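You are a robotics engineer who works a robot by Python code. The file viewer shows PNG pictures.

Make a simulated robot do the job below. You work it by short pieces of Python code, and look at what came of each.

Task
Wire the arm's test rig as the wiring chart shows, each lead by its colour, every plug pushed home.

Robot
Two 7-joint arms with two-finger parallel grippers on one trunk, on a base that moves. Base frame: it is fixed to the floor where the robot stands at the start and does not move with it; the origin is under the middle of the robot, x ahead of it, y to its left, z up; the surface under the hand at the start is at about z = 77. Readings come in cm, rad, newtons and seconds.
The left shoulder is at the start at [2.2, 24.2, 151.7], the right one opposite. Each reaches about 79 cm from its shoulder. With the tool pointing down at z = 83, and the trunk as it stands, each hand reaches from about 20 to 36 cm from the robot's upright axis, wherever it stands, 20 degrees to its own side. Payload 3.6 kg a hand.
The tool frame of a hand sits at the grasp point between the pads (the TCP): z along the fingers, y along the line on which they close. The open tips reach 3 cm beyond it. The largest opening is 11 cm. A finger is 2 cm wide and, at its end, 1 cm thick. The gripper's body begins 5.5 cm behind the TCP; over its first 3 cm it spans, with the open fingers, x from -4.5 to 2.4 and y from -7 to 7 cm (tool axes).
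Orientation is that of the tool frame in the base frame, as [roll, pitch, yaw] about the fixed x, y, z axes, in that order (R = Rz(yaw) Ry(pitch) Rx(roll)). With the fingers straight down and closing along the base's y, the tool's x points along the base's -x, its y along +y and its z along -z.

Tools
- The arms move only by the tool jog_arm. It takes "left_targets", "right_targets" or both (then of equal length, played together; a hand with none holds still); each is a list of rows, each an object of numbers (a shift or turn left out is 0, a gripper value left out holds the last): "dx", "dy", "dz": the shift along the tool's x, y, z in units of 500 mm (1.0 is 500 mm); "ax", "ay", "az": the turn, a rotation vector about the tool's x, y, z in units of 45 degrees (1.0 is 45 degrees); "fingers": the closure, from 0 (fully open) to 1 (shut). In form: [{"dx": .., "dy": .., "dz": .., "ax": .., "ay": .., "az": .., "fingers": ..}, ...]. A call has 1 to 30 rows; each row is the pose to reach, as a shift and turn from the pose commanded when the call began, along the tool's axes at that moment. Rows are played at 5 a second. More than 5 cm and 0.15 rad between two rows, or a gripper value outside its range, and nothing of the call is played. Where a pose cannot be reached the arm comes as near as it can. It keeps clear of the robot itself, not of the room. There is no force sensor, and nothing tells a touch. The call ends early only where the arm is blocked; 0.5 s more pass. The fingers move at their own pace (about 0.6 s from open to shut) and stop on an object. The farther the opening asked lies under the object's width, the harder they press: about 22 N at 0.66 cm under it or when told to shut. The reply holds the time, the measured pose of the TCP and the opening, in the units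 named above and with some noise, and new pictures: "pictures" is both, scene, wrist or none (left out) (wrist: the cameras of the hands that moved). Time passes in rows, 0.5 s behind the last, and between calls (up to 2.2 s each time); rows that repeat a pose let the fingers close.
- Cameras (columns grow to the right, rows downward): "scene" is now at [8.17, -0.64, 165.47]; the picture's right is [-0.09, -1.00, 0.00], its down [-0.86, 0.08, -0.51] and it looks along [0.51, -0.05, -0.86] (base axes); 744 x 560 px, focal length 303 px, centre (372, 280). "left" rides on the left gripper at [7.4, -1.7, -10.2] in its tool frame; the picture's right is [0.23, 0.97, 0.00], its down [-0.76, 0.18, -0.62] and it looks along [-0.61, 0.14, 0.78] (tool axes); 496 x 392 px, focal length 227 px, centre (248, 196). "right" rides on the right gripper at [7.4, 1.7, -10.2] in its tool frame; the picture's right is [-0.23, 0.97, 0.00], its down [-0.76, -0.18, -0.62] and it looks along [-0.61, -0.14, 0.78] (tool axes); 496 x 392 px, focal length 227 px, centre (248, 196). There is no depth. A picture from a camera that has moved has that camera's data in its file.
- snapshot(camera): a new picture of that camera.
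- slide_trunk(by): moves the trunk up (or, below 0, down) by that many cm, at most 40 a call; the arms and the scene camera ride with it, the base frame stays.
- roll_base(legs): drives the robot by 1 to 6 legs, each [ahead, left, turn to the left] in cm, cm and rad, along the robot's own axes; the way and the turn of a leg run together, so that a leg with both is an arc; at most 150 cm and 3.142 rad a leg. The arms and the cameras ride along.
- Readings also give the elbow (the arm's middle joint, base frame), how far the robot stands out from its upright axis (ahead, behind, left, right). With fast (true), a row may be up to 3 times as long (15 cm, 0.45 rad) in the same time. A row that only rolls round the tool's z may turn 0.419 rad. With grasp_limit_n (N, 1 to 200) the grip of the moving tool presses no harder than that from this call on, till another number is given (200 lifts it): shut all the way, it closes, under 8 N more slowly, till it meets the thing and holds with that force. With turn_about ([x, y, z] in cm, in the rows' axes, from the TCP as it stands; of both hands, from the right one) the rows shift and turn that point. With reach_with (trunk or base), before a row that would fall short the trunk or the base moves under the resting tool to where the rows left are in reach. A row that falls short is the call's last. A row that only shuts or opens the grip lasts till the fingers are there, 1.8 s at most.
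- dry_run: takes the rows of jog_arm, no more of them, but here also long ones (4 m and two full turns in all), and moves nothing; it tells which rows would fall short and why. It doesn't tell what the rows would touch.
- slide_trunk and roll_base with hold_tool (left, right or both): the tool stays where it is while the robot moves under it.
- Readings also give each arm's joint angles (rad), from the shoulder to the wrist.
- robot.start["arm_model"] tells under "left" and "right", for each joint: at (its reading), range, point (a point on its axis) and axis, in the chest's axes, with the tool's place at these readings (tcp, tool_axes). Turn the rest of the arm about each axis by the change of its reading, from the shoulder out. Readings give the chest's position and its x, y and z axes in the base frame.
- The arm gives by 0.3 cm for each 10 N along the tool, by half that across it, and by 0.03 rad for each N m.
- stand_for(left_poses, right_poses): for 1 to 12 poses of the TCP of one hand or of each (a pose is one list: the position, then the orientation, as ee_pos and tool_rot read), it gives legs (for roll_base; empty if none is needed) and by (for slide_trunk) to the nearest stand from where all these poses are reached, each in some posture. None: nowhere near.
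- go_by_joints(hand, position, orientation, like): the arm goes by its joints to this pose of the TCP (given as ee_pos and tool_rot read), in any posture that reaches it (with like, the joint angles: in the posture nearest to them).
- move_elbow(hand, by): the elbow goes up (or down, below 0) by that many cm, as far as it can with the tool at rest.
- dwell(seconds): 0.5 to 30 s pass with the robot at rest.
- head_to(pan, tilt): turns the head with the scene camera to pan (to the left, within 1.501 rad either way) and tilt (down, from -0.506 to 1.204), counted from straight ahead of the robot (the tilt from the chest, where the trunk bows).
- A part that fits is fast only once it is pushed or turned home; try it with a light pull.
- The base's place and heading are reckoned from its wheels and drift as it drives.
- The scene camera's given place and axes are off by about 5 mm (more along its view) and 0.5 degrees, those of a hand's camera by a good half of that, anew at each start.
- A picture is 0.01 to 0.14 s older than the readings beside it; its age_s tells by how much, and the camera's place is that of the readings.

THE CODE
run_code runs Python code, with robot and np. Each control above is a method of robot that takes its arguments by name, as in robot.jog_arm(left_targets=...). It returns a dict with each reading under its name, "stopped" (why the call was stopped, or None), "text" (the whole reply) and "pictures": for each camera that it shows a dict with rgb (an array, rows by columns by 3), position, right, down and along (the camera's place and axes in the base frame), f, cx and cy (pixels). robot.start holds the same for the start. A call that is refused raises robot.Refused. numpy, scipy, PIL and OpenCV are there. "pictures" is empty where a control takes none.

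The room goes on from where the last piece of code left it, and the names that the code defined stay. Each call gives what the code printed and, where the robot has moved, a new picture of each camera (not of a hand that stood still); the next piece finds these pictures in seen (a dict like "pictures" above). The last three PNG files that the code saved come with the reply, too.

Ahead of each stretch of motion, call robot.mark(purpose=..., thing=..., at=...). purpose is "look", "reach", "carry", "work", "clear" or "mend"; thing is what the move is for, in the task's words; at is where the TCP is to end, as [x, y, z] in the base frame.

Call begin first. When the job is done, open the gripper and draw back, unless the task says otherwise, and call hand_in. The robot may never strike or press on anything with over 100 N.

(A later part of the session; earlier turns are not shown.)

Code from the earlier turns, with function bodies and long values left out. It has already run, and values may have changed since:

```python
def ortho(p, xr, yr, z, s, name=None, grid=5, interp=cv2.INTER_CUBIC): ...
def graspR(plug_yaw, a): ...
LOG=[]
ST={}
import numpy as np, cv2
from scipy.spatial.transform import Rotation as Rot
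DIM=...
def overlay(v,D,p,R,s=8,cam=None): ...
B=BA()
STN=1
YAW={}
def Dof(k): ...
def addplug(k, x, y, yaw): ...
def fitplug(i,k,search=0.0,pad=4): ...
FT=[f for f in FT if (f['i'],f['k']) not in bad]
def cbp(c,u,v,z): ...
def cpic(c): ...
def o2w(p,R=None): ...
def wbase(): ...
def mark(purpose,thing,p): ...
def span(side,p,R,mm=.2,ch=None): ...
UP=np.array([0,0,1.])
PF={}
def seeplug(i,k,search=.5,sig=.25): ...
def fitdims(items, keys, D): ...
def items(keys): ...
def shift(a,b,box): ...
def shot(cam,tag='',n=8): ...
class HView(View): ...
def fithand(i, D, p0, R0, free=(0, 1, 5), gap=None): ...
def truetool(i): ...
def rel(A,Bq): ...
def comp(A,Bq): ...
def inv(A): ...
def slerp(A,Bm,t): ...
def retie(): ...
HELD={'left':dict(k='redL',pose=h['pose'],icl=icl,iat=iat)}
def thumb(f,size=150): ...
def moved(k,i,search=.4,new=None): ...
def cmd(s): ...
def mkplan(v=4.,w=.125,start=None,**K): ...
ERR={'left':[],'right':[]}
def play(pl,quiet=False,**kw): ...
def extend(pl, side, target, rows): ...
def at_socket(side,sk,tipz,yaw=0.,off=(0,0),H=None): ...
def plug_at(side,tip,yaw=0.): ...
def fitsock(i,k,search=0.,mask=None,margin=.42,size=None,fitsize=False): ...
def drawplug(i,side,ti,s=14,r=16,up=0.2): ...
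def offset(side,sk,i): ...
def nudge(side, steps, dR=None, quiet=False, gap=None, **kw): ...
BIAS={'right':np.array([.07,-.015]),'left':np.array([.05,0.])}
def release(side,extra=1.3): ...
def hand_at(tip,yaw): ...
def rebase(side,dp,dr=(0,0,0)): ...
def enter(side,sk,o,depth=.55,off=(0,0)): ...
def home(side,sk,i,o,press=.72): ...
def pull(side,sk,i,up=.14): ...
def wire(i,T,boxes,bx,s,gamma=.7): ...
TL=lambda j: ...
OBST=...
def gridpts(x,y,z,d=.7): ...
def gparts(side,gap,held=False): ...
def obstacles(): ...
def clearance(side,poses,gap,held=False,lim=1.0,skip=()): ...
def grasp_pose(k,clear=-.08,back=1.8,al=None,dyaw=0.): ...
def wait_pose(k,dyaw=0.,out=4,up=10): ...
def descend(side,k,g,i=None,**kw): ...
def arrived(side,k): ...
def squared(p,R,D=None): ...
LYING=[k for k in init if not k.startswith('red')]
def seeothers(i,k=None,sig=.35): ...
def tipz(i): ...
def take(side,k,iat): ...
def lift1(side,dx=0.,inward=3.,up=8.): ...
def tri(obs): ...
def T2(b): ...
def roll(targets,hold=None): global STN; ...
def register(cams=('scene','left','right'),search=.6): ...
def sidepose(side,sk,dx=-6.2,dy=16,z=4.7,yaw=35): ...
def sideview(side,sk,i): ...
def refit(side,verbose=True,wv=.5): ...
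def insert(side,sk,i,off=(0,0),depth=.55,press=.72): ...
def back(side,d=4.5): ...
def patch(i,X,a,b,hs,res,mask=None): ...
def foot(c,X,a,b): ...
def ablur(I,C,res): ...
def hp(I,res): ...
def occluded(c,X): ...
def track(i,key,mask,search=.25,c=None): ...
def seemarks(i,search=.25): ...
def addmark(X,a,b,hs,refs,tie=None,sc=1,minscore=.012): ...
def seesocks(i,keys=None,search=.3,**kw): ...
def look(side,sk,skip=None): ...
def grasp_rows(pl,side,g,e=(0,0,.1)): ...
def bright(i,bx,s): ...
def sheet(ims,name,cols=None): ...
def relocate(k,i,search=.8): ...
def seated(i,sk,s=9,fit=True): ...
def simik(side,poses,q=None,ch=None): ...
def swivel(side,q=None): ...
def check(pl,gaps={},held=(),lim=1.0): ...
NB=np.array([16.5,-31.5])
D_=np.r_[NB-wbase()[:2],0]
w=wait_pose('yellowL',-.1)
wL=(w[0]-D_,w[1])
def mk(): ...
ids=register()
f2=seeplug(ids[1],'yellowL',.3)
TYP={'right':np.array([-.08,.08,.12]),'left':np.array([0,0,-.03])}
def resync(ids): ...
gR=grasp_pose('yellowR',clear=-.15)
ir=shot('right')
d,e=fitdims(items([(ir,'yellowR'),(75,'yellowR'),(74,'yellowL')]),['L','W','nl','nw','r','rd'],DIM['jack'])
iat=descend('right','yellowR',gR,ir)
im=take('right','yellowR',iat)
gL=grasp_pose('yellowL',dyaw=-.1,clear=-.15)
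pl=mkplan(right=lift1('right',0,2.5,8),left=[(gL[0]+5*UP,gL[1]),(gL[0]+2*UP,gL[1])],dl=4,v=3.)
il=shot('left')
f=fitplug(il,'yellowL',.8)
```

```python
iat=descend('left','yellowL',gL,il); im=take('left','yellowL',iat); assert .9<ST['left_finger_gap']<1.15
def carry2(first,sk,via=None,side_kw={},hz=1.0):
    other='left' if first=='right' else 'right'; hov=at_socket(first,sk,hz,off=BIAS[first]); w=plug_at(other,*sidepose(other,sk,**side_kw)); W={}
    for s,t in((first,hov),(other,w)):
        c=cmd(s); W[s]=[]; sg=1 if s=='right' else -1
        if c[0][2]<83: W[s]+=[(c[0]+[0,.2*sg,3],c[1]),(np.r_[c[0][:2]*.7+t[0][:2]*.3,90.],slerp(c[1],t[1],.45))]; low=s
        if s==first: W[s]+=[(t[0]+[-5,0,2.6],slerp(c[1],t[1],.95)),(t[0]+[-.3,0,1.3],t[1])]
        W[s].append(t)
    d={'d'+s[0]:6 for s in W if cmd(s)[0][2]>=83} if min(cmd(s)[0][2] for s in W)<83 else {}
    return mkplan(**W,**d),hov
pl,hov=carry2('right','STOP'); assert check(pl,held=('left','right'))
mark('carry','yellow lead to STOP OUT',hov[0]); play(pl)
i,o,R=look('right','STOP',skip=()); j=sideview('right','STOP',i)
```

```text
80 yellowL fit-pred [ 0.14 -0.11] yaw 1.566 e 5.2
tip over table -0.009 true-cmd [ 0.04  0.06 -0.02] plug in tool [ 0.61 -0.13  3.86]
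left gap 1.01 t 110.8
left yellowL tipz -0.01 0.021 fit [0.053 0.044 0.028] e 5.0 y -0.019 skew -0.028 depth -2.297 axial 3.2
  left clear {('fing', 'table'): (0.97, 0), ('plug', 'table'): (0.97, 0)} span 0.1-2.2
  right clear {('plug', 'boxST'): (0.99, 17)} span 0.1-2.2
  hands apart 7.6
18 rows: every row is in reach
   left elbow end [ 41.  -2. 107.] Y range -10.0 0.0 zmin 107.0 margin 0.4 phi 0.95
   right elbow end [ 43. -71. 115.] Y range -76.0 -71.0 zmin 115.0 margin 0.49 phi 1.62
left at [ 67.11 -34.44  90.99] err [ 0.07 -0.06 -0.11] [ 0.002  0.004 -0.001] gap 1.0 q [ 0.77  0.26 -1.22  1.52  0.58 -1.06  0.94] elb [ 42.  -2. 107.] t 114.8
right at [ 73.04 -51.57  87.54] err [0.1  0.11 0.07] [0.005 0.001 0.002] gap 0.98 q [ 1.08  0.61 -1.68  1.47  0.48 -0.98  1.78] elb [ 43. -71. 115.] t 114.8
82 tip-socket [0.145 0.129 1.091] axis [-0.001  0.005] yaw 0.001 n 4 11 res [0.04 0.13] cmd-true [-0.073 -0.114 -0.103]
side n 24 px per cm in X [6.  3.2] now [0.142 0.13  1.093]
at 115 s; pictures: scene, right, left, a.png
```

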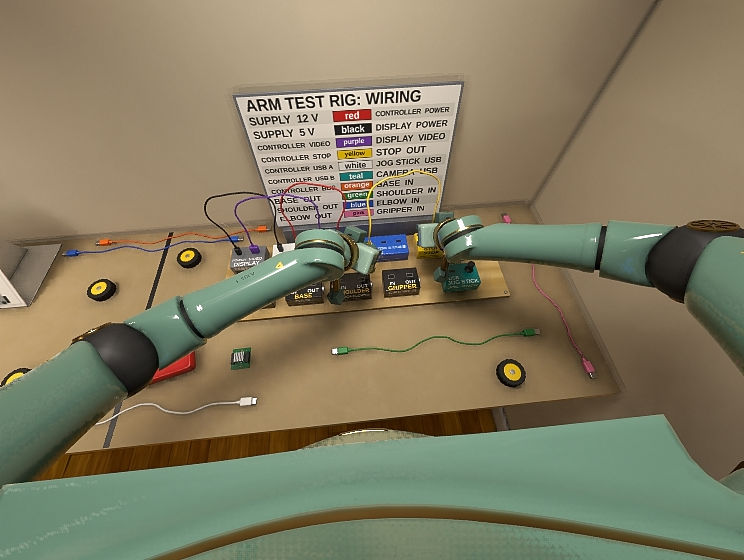

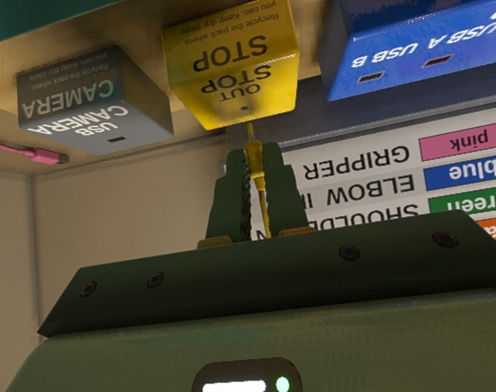

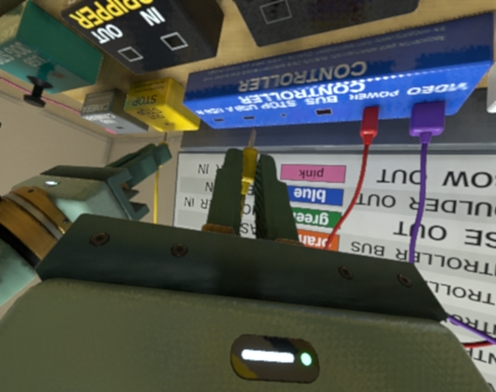

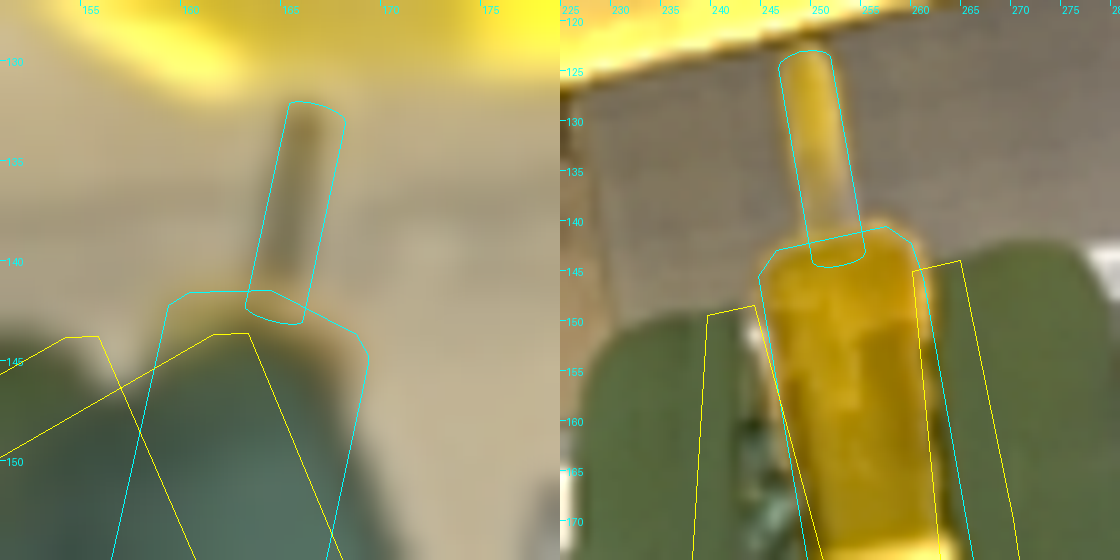

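```python
mark('work','yellow lead into STOP OUT',at_socket('right','STOP',-1.35)[0])
i,o,ok=insert('right','STOP',i,depth=.6)
print('knob',tri([(75,116.5,153),(76,15,214),(83,34.5,100)]))
```

```text
84 tip-socket [ 0.022 -0.266  0.009] axis [0.005 0.004] yaw -0.002 n 3 9 res [0.06 0.14] cmd-true [ 0.078  0.122 -0.7  ]
NOT HOME
knob [ 64.984 -59.393  83.824]
at 117 s; pictures: scene, right, a.png
```

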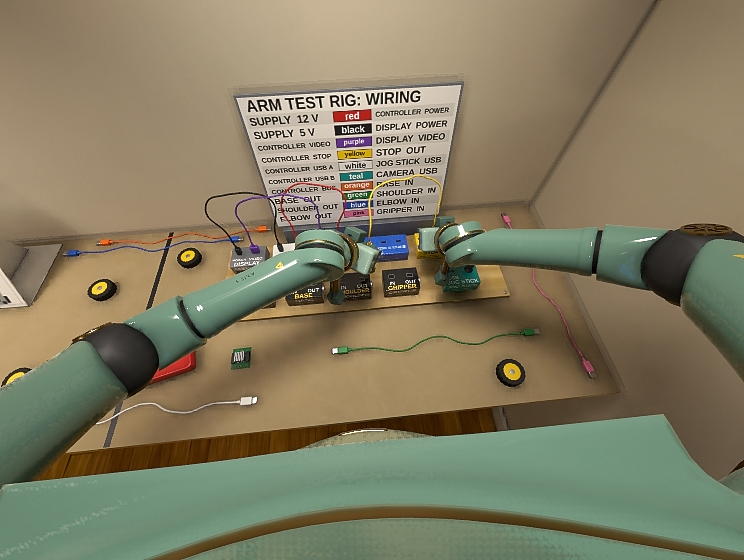

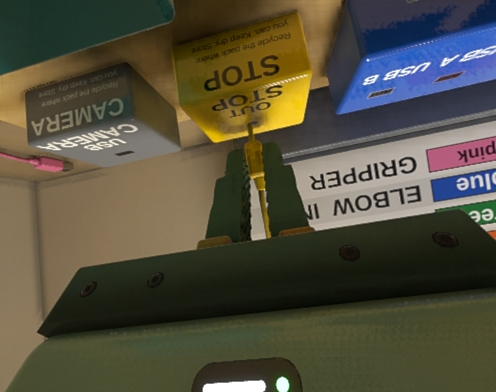

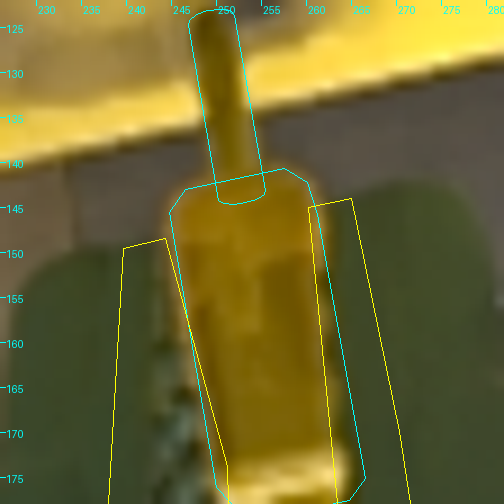

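```python
mark('mend','yellow lead into STOP OUT',at_socket('right','STOP',.25)[0])
nudge('right',[[-.06,0,.55],[-.06,.08,.85]],quiet=True)
i,o,R=look('right','STOP',skip=('STOP',)); drawplug(i,'right',i,12,22,.6).save('a.png')
```

```text
85 tip-socket [ 0.009 -0.191  0.345] axis [-0.004  0.004] yaw 0.001 n 3 10 res [0.05 0.08] cmd-true [-0.011  0.138 -0.208]
at 117 s; pictures: scene, right, a.png
```

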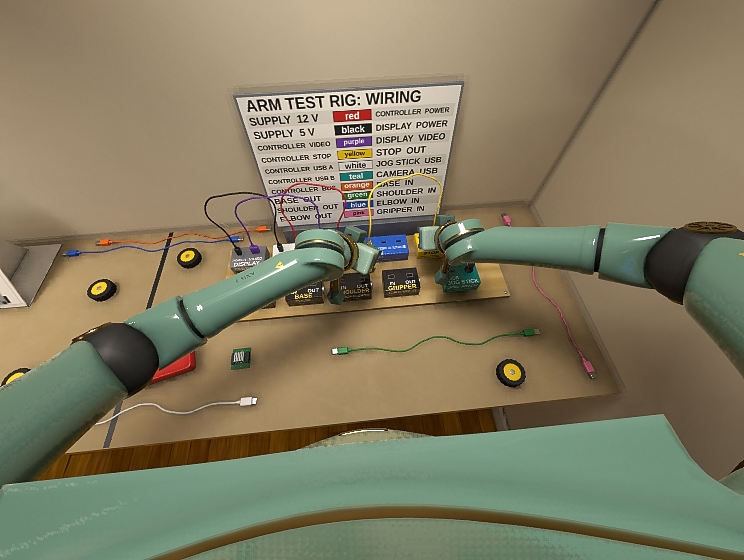

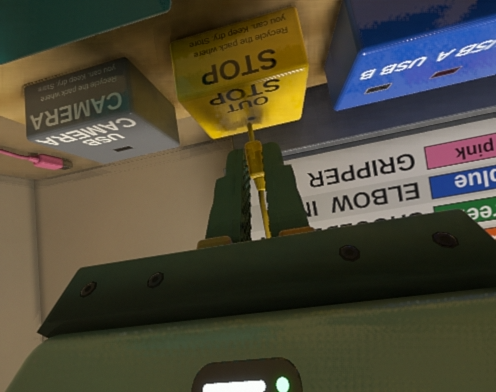

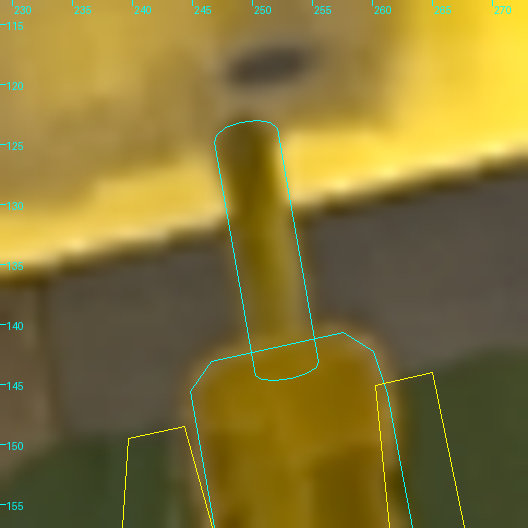

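```python
print(np.round(ERR['right'][-5:],3)); print([B[('im',j)].round(3) for j in(82,84,85)])
for l in LOG[-4:]: print(l['time'],l['robot x, y, heading'],l['chest position'],l['chest axes'][1],l['left_ee_pos'],l['right_joint angles'])
j2=shot('left'); print(shift(B.im[j]['rgb'],B.im[j2]['rgb'],(200,75,340,130)))
d=np.r_[BIAS['right']-o[:2],0]; nudge('right',[d+[0,0,-.1]],quiet=True)
i,o,R=look('right','STOP')
```

```text
[[-0.133  0.037  0.102  0.002  0.002  0.001]
 [-0.057 -0.062  0.244  0.001  0.001  0.   ]
 [ 0.098  0.111  0.066  0.005  0.001  0.002]
 [-0.027 -0.116  0.72   0.003 -0.006 -0.002]
 [ 0.017 -0.161  0.208  0.004  0.004  0.001]]
[array([ 0.016,  0.034, -0.015,  0.   , -0.   , -0.   ]), array([-0.03 , -0.017, -0.046,  0.   ,  0.001,  0.   ]), array([ 0.024, -0.005, -0.01 , -0.   , -0.   , -0.   ])]
110.8 [12.21, -32.96, -0.144] [14.78, -33.26, 129.82] [0.1377, 0.9905, 0.0001] [50.05, -26.63, 79.92] [1.285, 0.792, -2.014, 2.033, 1.176, -1.58, 1.218]
114.8 [12.21, -32.96, -0.144] [14.91, -33.26, 129.58] [0.1377, 0.9905, 0.0001] [62.51, -42.68, 91.0] [1.08, 0.611, -1.684, 1.466, 0.476, -0.977, 1.777]
116.6 [12.21, -32.96, -0.144] [14.63, -33.4, 129.8] [0.1378, 0.9905, -0.0002] [62.33, -42.58, 91.12] [1.065, 0.6, -1.702, 1.428, 0.431, -0.941, 1.801]
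117.5 [12.21, -32.96, -0.144] [14.86, -33.39, 129.65] [0.1376, 0.9905, 0.0] [62.36, -42.73, 91.02] [1.073, 0.609, -1.698, 1.447, 0.457, -0.955, 1.787]
(array([-0.73, -0.08], dtype=float32), 0.997)
87 tip-socket [0.063 0.008 0.183] axis [-0.004  0.004] yaw 0.0 n 3 9 res [0.04 0.08] cmd-true [-0.004  0.115 -0.148]
at 118 s; pictures: scene
```

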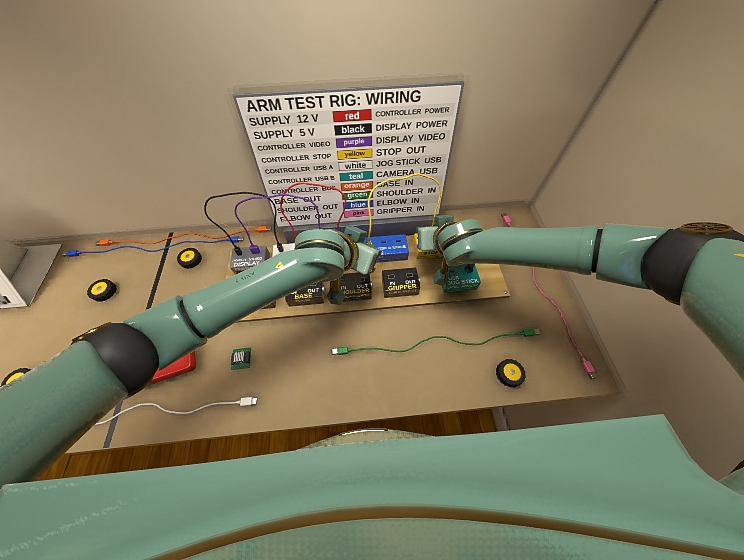

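```python
mark('work','yellow lead into STOP OUT',at_socket('right','STOP',-1.35)[0])
i,o,ok=insert('right','STOP',i,depth=.55)
```

```text
88 tip-socket [ 0.069  0.015 -0.358] axis [ 0.001 -0.001] yaw -0.003 n 3 9 res [0.05 0.21] cmd-true [ 0.095  0.053 -0.329]
89 tip-socket [ 0.085  0.003 -1.337] axis [ 0.009 -0.   ] yaw -0.002 n 4 7 res [0.05 0.09] cmd-true [ 0.22   0.074 -0.826]
90 tip-socket [ 0.077  0.003 -1.335] axis [0.002 0.001] yaw -0.001 n 4 9 res [0.05 0.11] cmd-true [-0.05   0.086 -0.022]
HOME
at 121 s; pictures: scene, right, a.png
```

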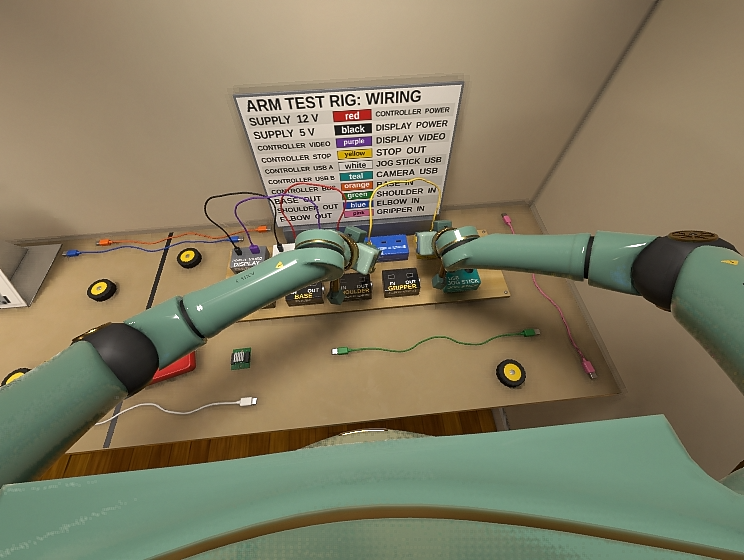

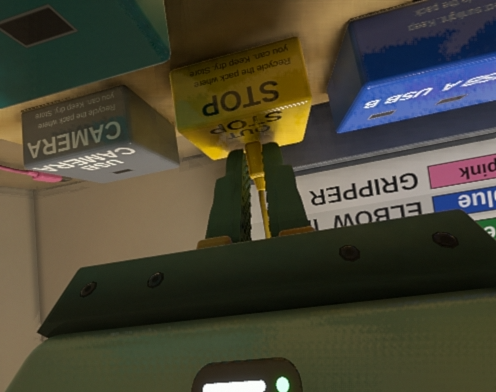

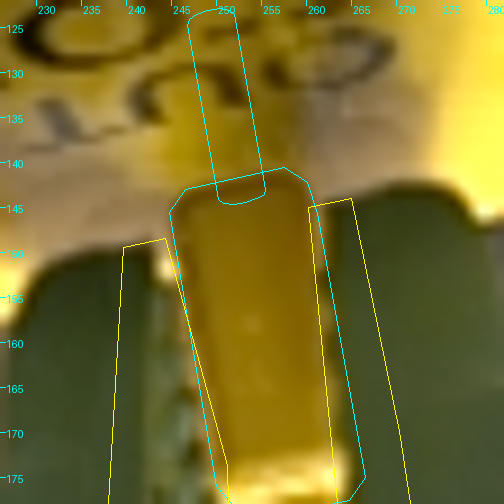

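```python
def relwait(side,dx=27,dy=23,z=90):
    sg=1 if side=='left' else -1; b=wbase(); return np.array([b[0]+dx,b[1]+sg*dy,z]),graspR(sg*np.pi/2,np.radians(15))
def align(side,sk,i,z=.22,tol=.07,off=(0,0)):
    for t in range(3):
        o,R=offset(side,sk,i); d=np.r_[BIAS[side]+off-o[:2],min(z-o[2],0)]
        if o[2]<.42 and np.abs(d[:2]).max()<tol: break
        nudge(side,[d*[1,1,.6],d] if abs(d[2])>.4 else [d],quiet=True); i,o,R=look(side,sk)
    return i
def swap(done,nxt,sk,rest,extra=1.0,gap=None,label=''):
    hov=at_socket(nxt,sk,.9,off=BIAS[nxt])
    def mk():
        pl=mkplan(**{done:[back(done)]+rest,nxt:[(hov[0]+[-2.5,0,2.2],slerp(cmd(nxt)[1],hov[1],.9)),(hov[0]+[-.2,0,1.],hov[1]),hov],'d'+nxt[0]:5},v=3.5)
        if gap: pl[done]['gaps'][6:]=[gap]*(len(pl[done]['gaps'])-6)
        return pl
    assert check(mk(),{done:Dof(HELD[done]['k'])['W']+extra},held=(nxt,))
    mark('clear',label.split(' to ')[0],rest[-1][0]); release(done,extra); mark('carry',label,hov[0]); play(mk())
    i,o,R=look(nxt,sk,skip=()); return i
i=swap('right','left','C_STOP',[relwait('right')],1.2,3.1,'yellow lead to CONTROLLER STOP')
mark('work','yellow lead into CONTROLLER STOP',at_socket('left','C_STOP',-1.35)[0])
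i=align('left','C_STOP',i); drawplug(i,'left',i,10,26,.2).save('a.png')
```

```text
left clear {('plug', 'boxC'): (0.89, 17)} span 0.5-2.0
  right clear {('fing', 'plugSTOP'): (0.51, 0)} span 0.9-2.0
  hands apart 8.6
18 rows: every row is in reach
   left elbow end [ 41. -14. 107.] Y range -14.0 -2.0 zmin 105.0 margin 0.25 phi 0.68
   right elbow end [ 45. -74. 124.] Y range -77.0 -71.0 zmin 114.0 margin 0.28 phi 1.94
ELBOW NEAR WALL
Traceback (most recent call last):
  File "code76", line 19, in <module>
    i=swap('right','left','C_STOP',[relwait('right')],1.2,3.1,'yellow lead to CONTROLLER STOP')
  File "code76", line 16, in swap
    assert check(mk(),{done:Dof(HELD[done]['k'])['W']+extra},held=(nxt,))
           ~~~~~^^^^^^^^^^^^^^^^^^^^^^^^^^^^^^^^^^^^^^^^^^^^^^^^^^^^^^^^^
AssertionError
at 121 s; pictures: scene
```

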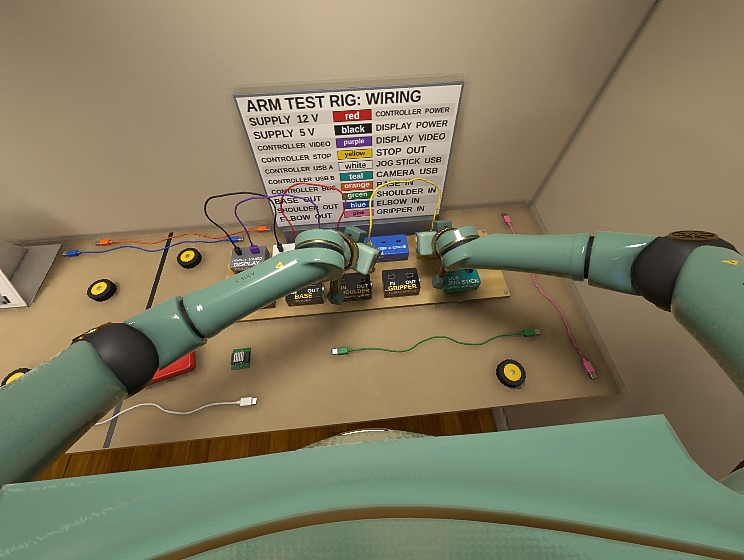

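```python
c=cmd('right')
i=swap('right','left','C_STOP',[(c[0]+[-6.5,-1.5,6],c[1])],1.2,3.1,'yellow lead to CONTROLLER STOP')
mark('work','yellow lead into CONTROLLER STOP',at_socket('left','C_STOP',-1.35)[0])
i=align('left','C_STOP',i); drawplug(i,'left',i,10,26,.2).save('a.png')
```

```text
left clear {('plug', 'boxC'): (0.89, 12)} span 0.5-2.0
  right clear {('fing', 'boxST'): (0.61, 0), ('fing', 'plugSTOP'): (0.51, 0)} span 0.1-2.1
  hands apart 6.1
13 rows: every row is in reach
   left elbow end [ 41. -14. 107.] Y range -14.0 -2.0 zmin 105.0 margin 0.25 phi 0.67
   right elbow end [ 40. -76. 116.] Y range -76.0 -70.0 zmin 114.0 margin 0.67 phi 1.59
gap 2.21
left at [ 73.02 -36.21  87.27] err [ 0.03 -0.08 -0.04] [ 0.005 -0.003  0.003] gap 1.0 q [ 0.75 -0.16 -1.06  0.91  0.12 -1.2   1.5 ] elb [ 41. -15. 107.] t 124.6
right at [ 66.36 -53.12  91.33] err [-0.02 -0.03  0.21] [ 0.001 -0.    -0.   ] gap 3.1 q [ 1.06  0.81 -1.68  1.85  0.48 -1.2   1.89] elb [ 40. -76. 117.] t 124.6
91 tip-socket [ 0.176 -0.053  0.843] axis [0.003 0.006] yaw 0.002 n 4 17 res [0.06 0.25] cmd-true [-0.071  0.09   0.06 ]
92 tip-socket [0.084 0.199 0.161] axis [0.003 0.004] yaw 0.001 n 3 14 res [0.04 0.11] cmd-true [-0.074 -0.108  0.117]
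93 tip-socket [ 0.119 -0.076  0.141] axis [0.002 0.005] yaw 0.002 n 3 7 res [0.04 0.1 ] cmd-true [-0.114 -0.016  0.133]
94 tip-socket [ 0.122 -0.073  0.16 ] axis [0.002 0.006] yaw 0.003 n 3 14 res [0.04 0.1 ] cmd-true [-0.152  0.067  0.112]
at 126 s; pictures: scene, right, left, a.png
```

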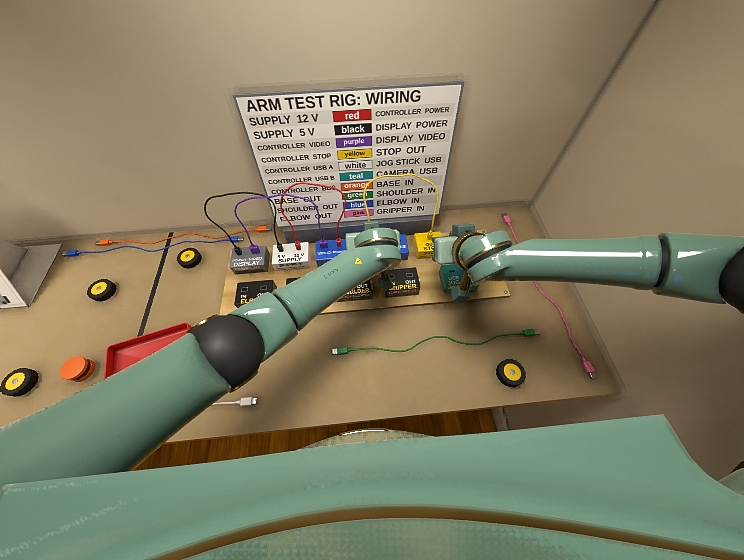

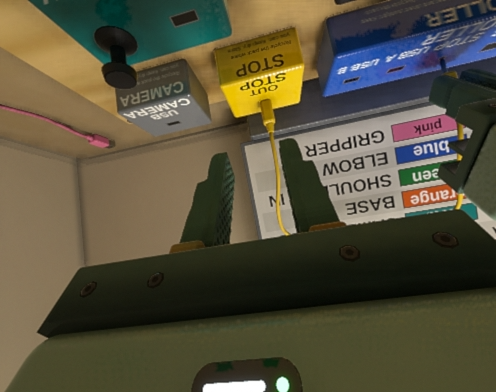

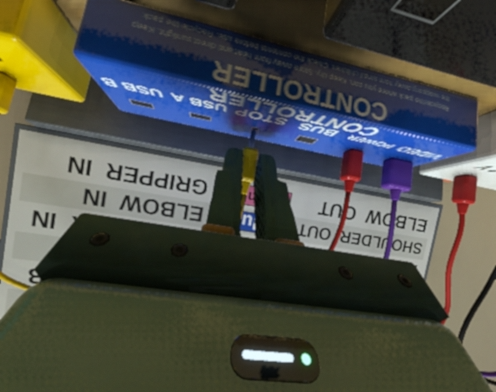

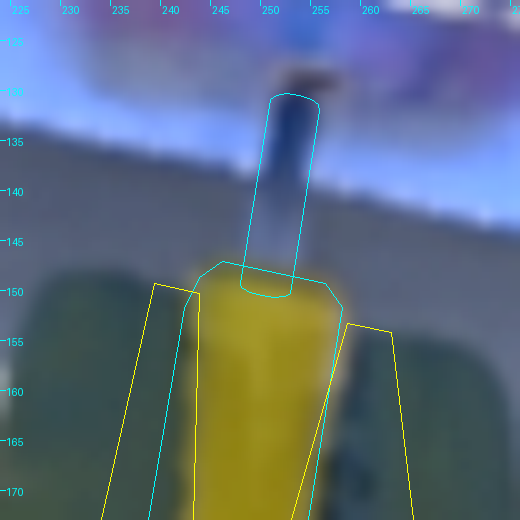

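```python
i,o,R=look('left','C_STOP'); j=sideview('left','C_STOP',i)
print([l['time'] for l in LOG[-5:]]); print(np.round(ERR['left'][-4:],3))
for l in LOG[-4:]: print(l['time'],l['chest position'],l['chest axes'][1],l['left_joint angles'],l['right_ee_pos'])
```

```text
95 tip-socket [ 0.123 -0.074  0.161] axis [0.002 0.006] yaw 0.003 n 3 14 res [0.04 0.08] cmd-true [-0.153  0.068  0.109]
side n 13 px per cm in X [-8.3  7. ] now [ 0.122 -0.073  0.162]
[121.6, 124.6, 125.6, 126.1, 126.3]
[[ 0.026 -0.078 -0.041  0.005 -0.003  0.003]
 [ 0.125  0.07  -0.068  0.004 -0.003  0.001]
 [ 0.139 -0.011 -0.027  0.006 -0.002  0.002]
 [ 0.171 -0.081 -0.028  0.006 -0.002  0.003]]
124.6 [14.82, -33.39, 129.73] [0.1376, 0.9905, 0.0001] [0.754, -0.162, -1.056, 0.913, 0.124, -1.203, 1.501] [59.23, -61.25, 91.28]
125.6 [14.83, -33.39, 129.73] [0.1377, 0.9905, 0.0001] [0.749, -0.161, -1.061, 0.899, 0.113, -1.182, 1.504] [59.24, -61.24, 91.26]
126.1 [14.83, -33.41, 129.73] [0.1377, 0.9905, 0.0003] [0.754, -0.171, -1.063, 0.881, 0.11, -1.175, 1.506] [59.24, -61.25, 91.26]
126.3 [14.83, -33.39, 129.73] [0.1376, 0.9905, 0.0001] [0.754, -0.171, -1.063, 0.881, 0.11, -1.175, 1.506] [59.25, -61.24, 91.26]
at 126 s; pictures: a.png
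```

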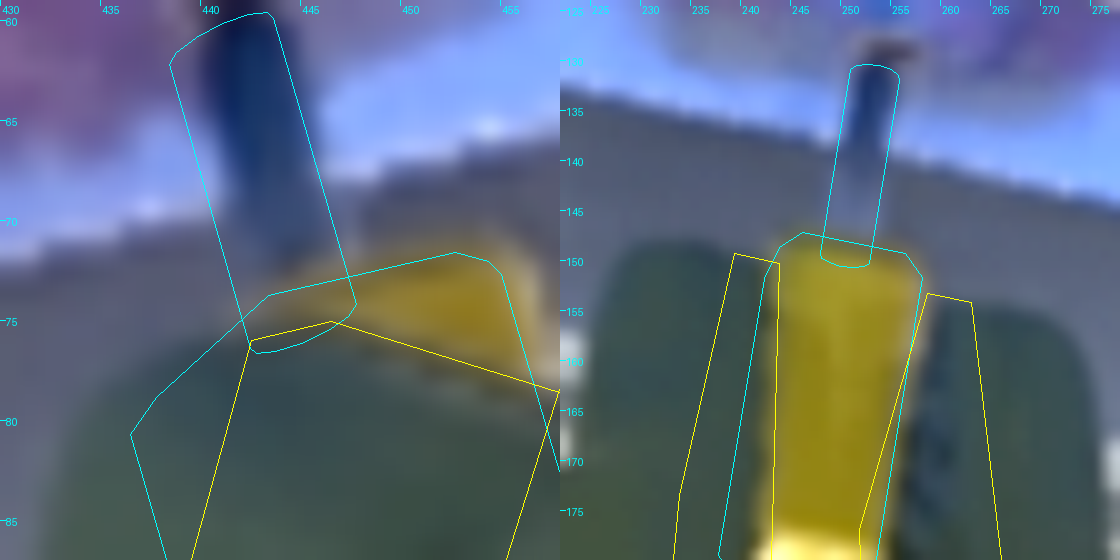

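```python
i,o,ok=insert('left','C_STOP',i,off=(.123-.085+.02,-.074-.008),depth=.6)
```

```text
97 tip-socket [ 0.146  0.003 -0.393] axis [0.004 0.005] yaw 0.003 n 4 16 res [0.06 0.11] cmd-true [-0.063 -0.012 -0.092]
98 tip-socket [ 0.16   0.01  -1.339] axis [0.016 0.007] yaw 0.003 n 4 13 res [0.06 0.14] cmd-true [ 0.087 -0.01  -0.564]
99 tip-socket [ 0.15   0.013 -1.337] axis [0.007 0.002] yaw 0.001 n 4 13 res [0.07 0.15] cmd-true [-0.204 -0.039  0.225]
HOME
at 129 s; pictures: scene, left, a.png
```

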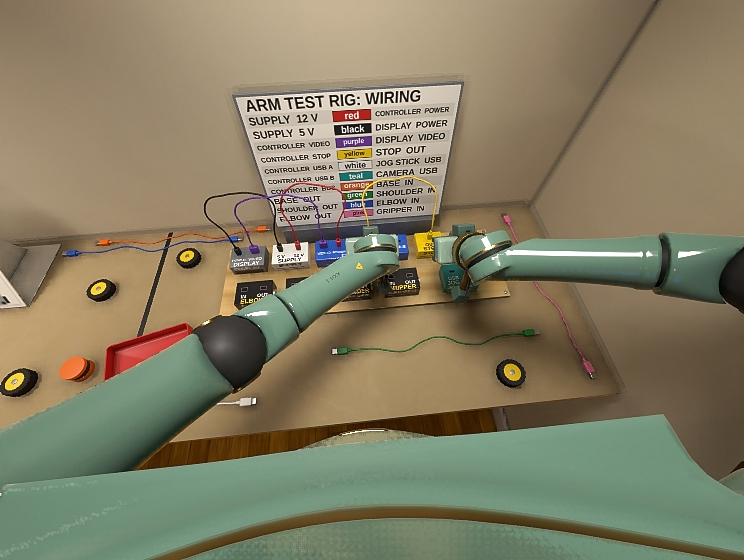

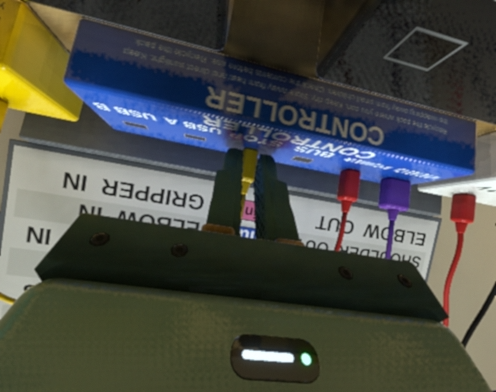

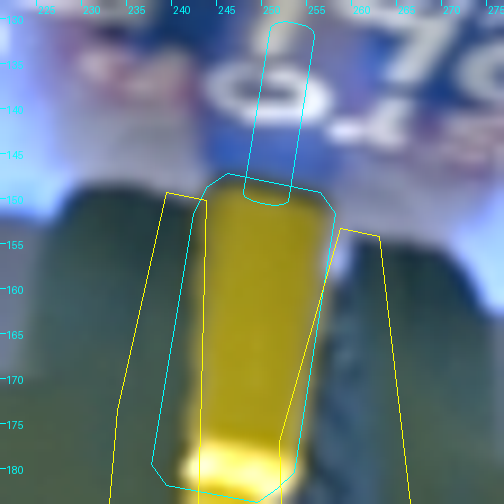

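```python
BIAS['left']=np.array([.13,0.])
ortho(cpic(B.cam(3)),(30,95),(20,115),77.5,14,'a.png')
ortho(cpic(B.cam(1)),(30,80),(30,115),77.5,14,'b.png')
print(B['tealR'],B['whiteL'],B['whiteR'])
```

```text
[37.847 43.702 77.438] [41.036 35.163 77.444] [40.835 -7.473 77.446]
at 129 s; pictures: a.png, b.png
```

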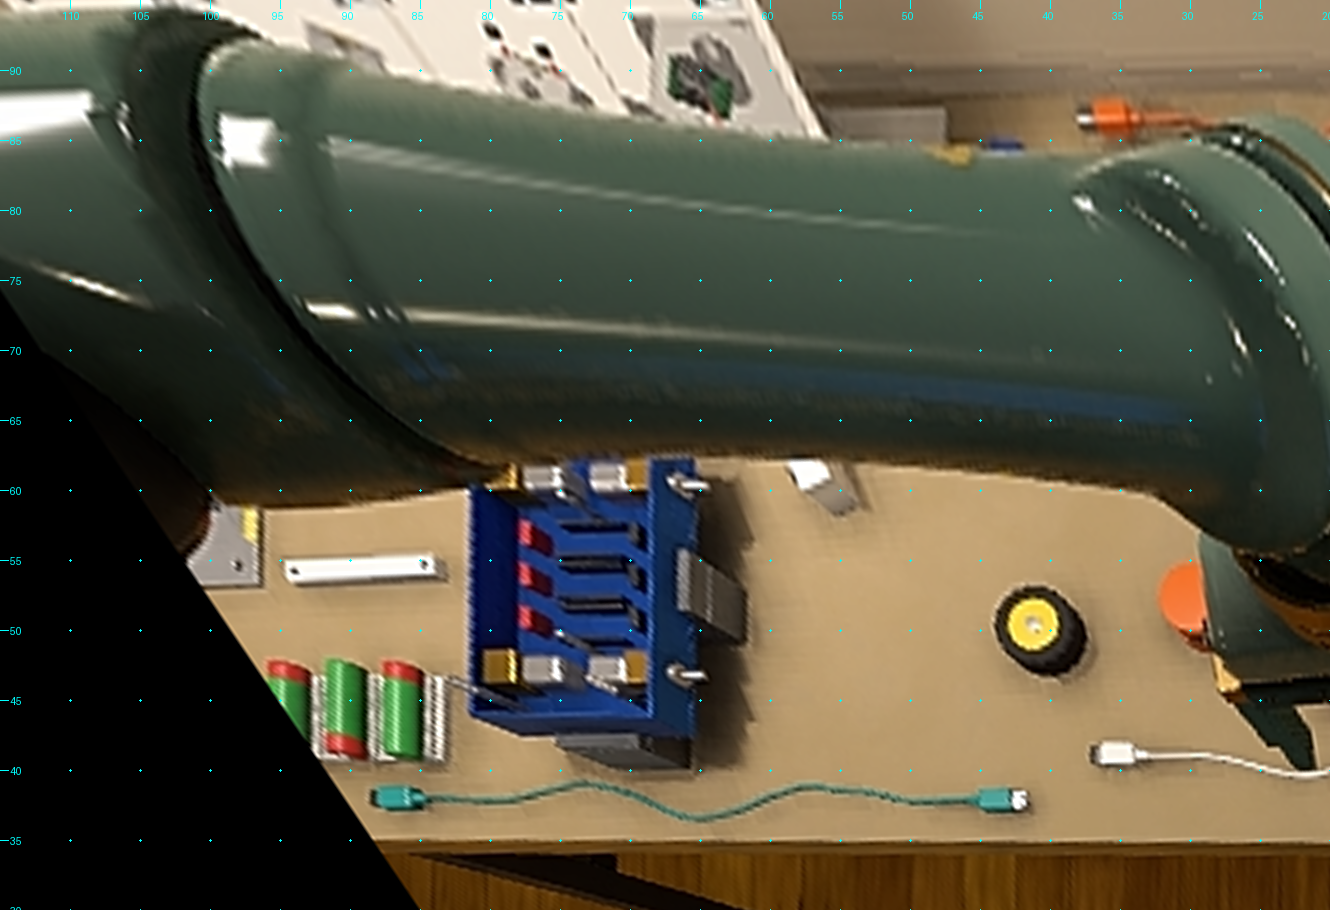

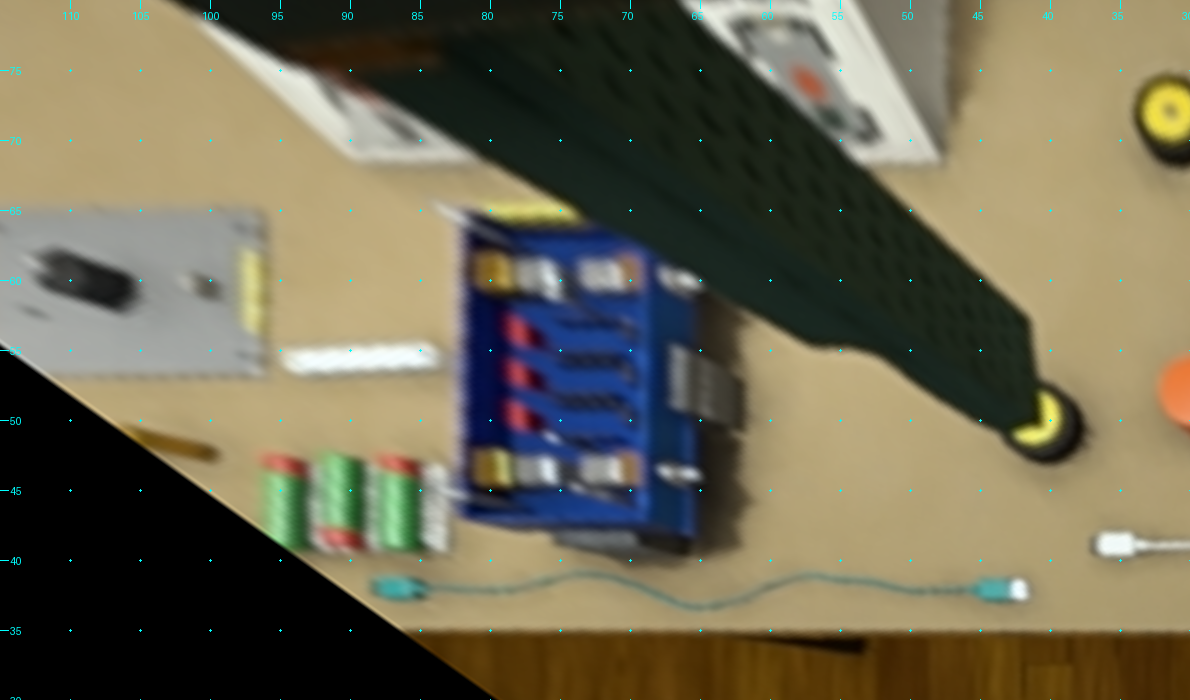

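```python
OBST.update(batt=((40.6,48),(81,97),(77,79.5)),rover=((40,64),(60,75.5),(77,85)),poster=((68.3,89),(47,90),(77,110)),cube=((57,62),(52,58),(77,81)),wheel4=((67,74),(26,33),(77,80)))
wL=relwait('left',27,23,92)
def mk():
    pl=mkplan(left=[back('left'),wL]); pl['left']['gaps'][6:]=[3.]*(len(pl['left']['gaps'])-6); return pl
assert check(mk(),{'left':2.2})
mark('clear','yellow lead in CONTROLLER STOP',wL[0]); release('left',1.2); play(mk())
print(ST['stands out'])
mark('reach','teal lead',[38,46,80]); roll([(10.5,-10,0),(10.5,50,0),(12,64,0)])
ids=[shot(c) for c in('scene','left','right')]
for s,j in zip(('left','right'),ids[1:]): T=truetool(j); print(s,T[0],T[0]-cmd(s)[0],Rot.from_matrix(T[1]@cmd(s)[1].T).as_rotvec())
ortho(cpic(B.cam(ids[0])),(30,95),(-30,105),77.5,12,'a.png')
```

```text
left clear {('fing', 'plugC_STOP'): (0.54, 0)} span 1.0-2.0
  hands apart 6.2
18 rows: every row is in reach
   left elbow end [ 32.  14. 109.] Y range -15.0 14.0 zmin 103.0 margin 0.21 phi 1.09
gap 2.19
left at [43.02 -8.33 91.92] err [-0.05 -0.15 -0.08] [ 0.002 -0.003  0.   ] gap 2.99 q [ 0.58  0.83 -1.19  2.3   1.64 -2.45  0.66] elb [ 33.  14. 110.] t 133.9
[53.1, 29.6, 52.5, 51.4]
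legs [[-5.72, 21.13, 0.02], [-0.0, 60.0, 0.0], [1.5, 14.0, 0.0]] base [11.752 63.933 -0.006] t 140.9
left [38.486 87.127 91.863] [-0.069 -0.04  -0.137] [ 0.002 -0.001 -0.   ]
right [62.024 42.727 91.383] [-0.235  0.254  0.266] [-0.     0.    -0.002]
at 141 s; pictures: scene, right, left, a.png
```

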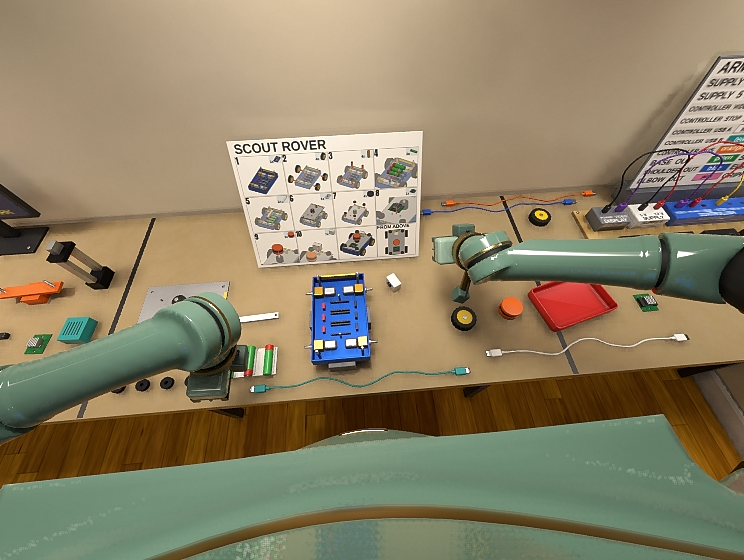

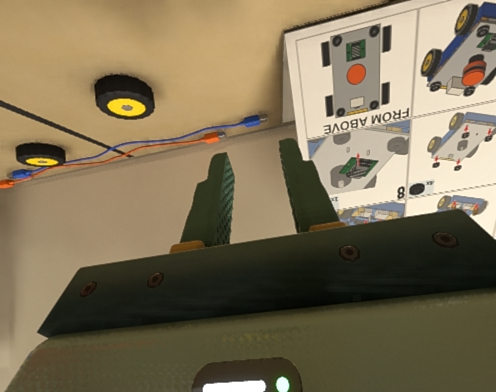

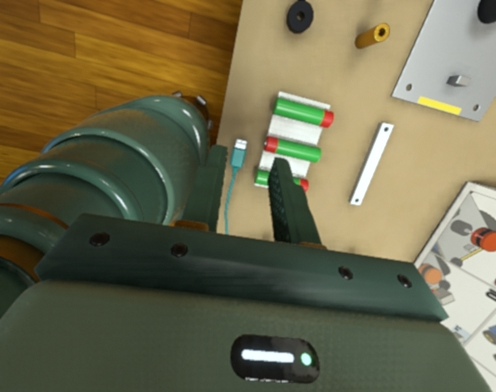

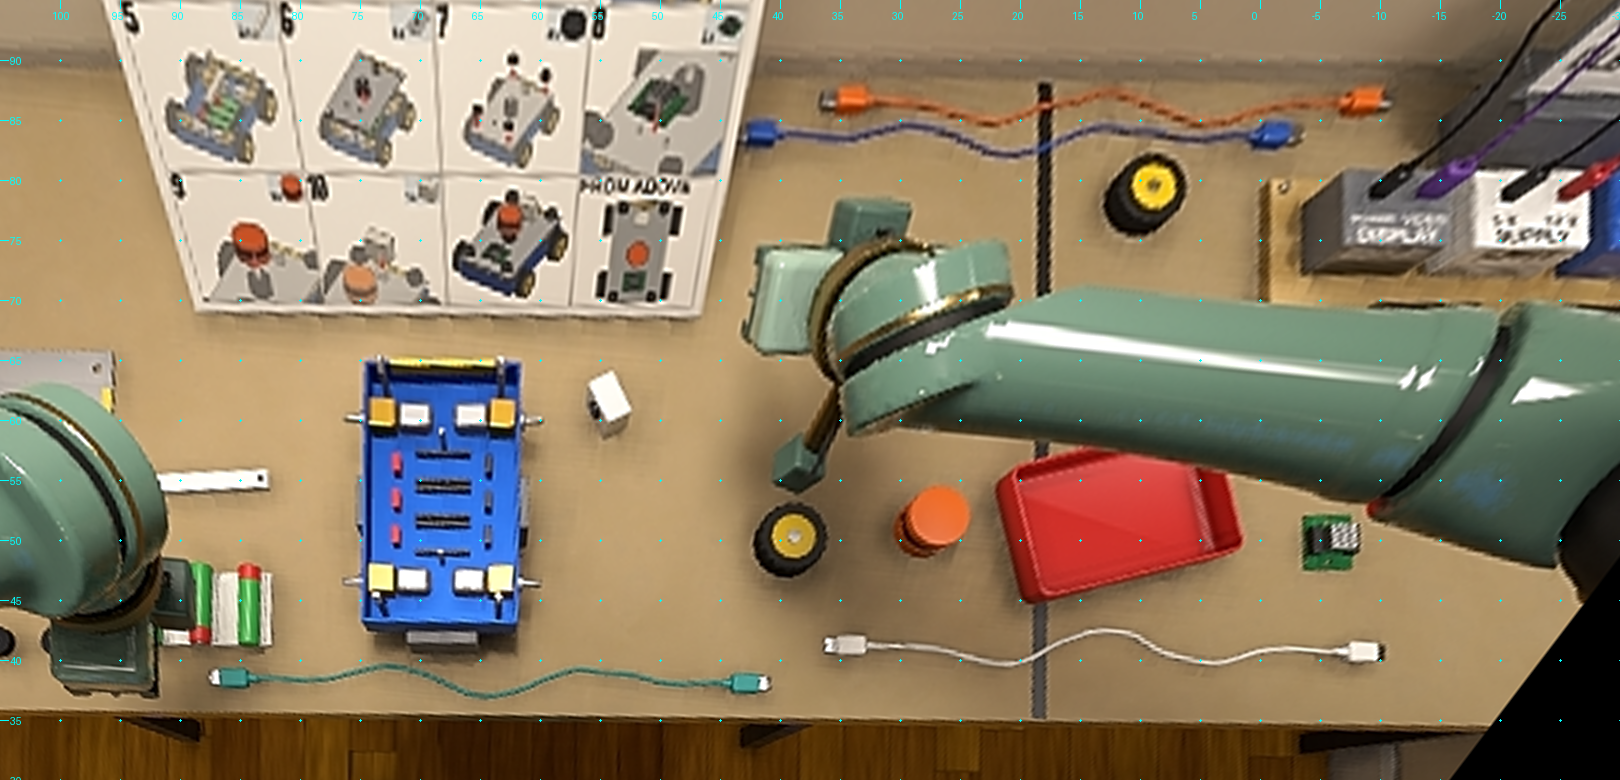

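```python
js,il,ir=ids
for k in('whiteL','whiteR','tealR'): f=fitplug(js,k,1.5); B.obs[(js,k)]=(*f['uv'],.3); print(k,f['x'],f['e'])
B.solve(it=4,cov=False); print(B[('st',STN)])
new={'tealL':(37.9,87.6,np.pi/2),'blueL':(83.9,44.1,np.pi/2),'blueR':(84,-.9,-np.pi/2),'orangeL':(86.7,36.9,np.pi/2),'orangeR':(86.7,-8.2,-np.pi/2),'pinkR':(39.2,-80.3,np.pi),'pinkL':(84.2,-76.6,0.)}
for k,(x,y,a) in new.items(): addplug(k,x,y,a); LYING.append(k)
retie(); fs=[]
for j,ks in[(js,['tealL','blueR','orangeL','orangeR']),(il,['tealL']),(ir,['blueL','orangeL']),(12,['blueL','blueR','orangeL','orangeR','pinkR','pinkL']),(3,['tealL','pinkR','pinkL']),(73,['blueL','orangeL','pinkR','pinkL']),(44,['blueL','orangeL','orangeR']),(65,['blueR']),(86,[])]:
    for k in ks: f=fitplug(j,k,.6); fs.append(f)
sheet([thumb(f,170) for f in fs],'a.png',11)
```

```text
whiteL [41.166 34.023  1.547] 6.481427440215523
whiteR [40.587 -8.343 -1.599] 6.354890954931868
tealR [38.042 43.014 -1.59 ] 6.564858851974926
BA obs 1073 median px 0.056 bad [((100, 'whiteL'), [-1.2, 0.2])]
[-0.089  0.406  0.138]
at 141 s; pictures: a.png
```

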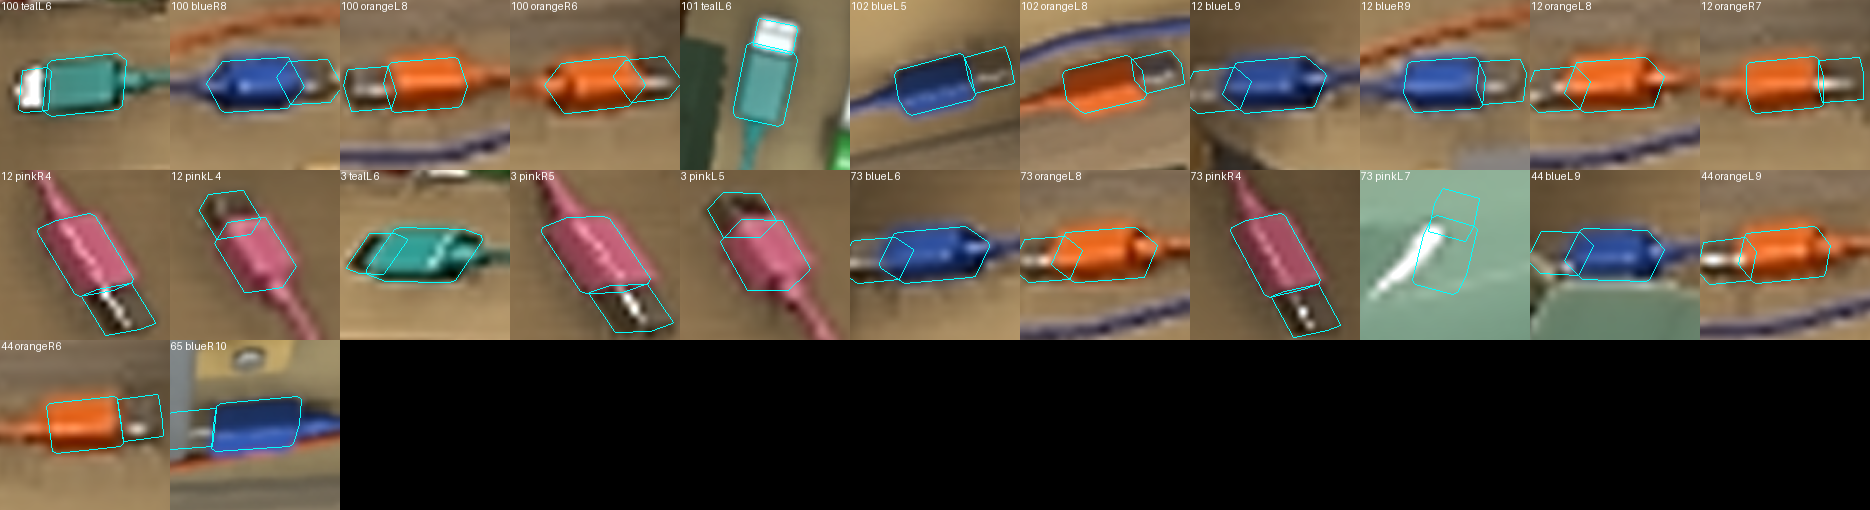

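```python
for f in fs:
    if (f['i'],f['k'])!=(73,'pinkL'): B.obs[(f['i'],f['k'])]=(*f['uv'],.35); PF[(f['i'],f['k'])]=f
B.solve(it=4,cov=False); resync([il,ir]); print(wbase())
for k in list(new)+['tealR']:
    ys=[f['x'][2] for f in FT+list(PF.values()) if f['k']==k]; YAW[k]=float(np.median(ys)); print(k,B[k],np.round(ys,2))
YAW['tealL']=PF[(il,'tealL')]['x'][2]
print('rover corner',tri([(js,311,357),(3,53,291)]),'holder',cbp(B.cam(il),254,184,77.6),cbp(B.cam(il),279,92,77.6))
OBST['rover']=((41.3,64),(61,75),(77,83.5)); OBST['axle']=((44.5,46.5),(59.5,76.5),(80,83))
gL=grasp_pose('tealL',dyaw=-.15,clear=-.15); gL=(gL[0]+[-.1,0,0],gL[1]); print(clearance('left',[gL],2.8,lim=2.5),span('left',*gL))
wR=wait_pose('tealR')
pl=mkplan(left=[(gL[0]+5.5*UP,gL[1]),(gL[0]+2.2*UP,gL[1])],right=[(np.array([50,42,92.]),slerp(cmd('right')[1],wR[1],.5)),wR],gl=2.8,gr=3.,dl=4); print(check(pl))
ortho(cpic(B.cam(il)),(33,55),(74,100),77.6,30,'a.png',grid=1)
```

```text
BA obs 1096 median px 0.056 bad []
[11.338 64.57   0.001]
tealL [37.979 86.277 77.445] [1.58 1.58 1.57]
blueL [83.571 42.892 77.581] [1.66 1.59 1.58 1.43]
blueR [83.778  0.27  77.581] [-1.59 -1.6  -1.57]
orangeL [86.319 35.442 77.584] [1.58 1.62 1.57 1.56 1.62]
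orangeR [86.612 -7.22  77.582] [-1.51 -1.55 -1.5 ]
pinkR [ 40.327 -79.966  77.583] [3.22 3.21 3.23]
pinkL [ 82.711 -76.333  77.583] [0.08 0.01]
tealR [37.865 43.709 77.431] [-1.56 -1.57 -1.57 -1.58 -1.59]
rover corner [42.214 74.834 82.896] holder [40.621 83.456 77.6  ] [40.705 94.185 77.6  ]
{('body', 'rover'): (-0.45, 0), ('body', 'axle'): (2.47, 0), ('fing', 'table'): (-0.12, 0), ('fing', 'batt'): (-0.12, 0)} 0.1-1.8
  left clear {('body', 'rover'): (0.48, 16), ('fing', 'batt'): (0.24, 16)} span 0.1-1.9
  right clear {} span 0.9-2.0
  hands apart 16.3
17 rows: every row is in reach
   left elbow end [ 34.  98. 106.] Y range 98.0 110.0 zmin 106.0 margin -0.02 phi 1.2
   right elbow end [ 40.  22. 123.] Y range 17.0 22.0 zmin 117.0 margin 0.27 phi 1.9
True
at 141 s; pictures: scene, a.png
```

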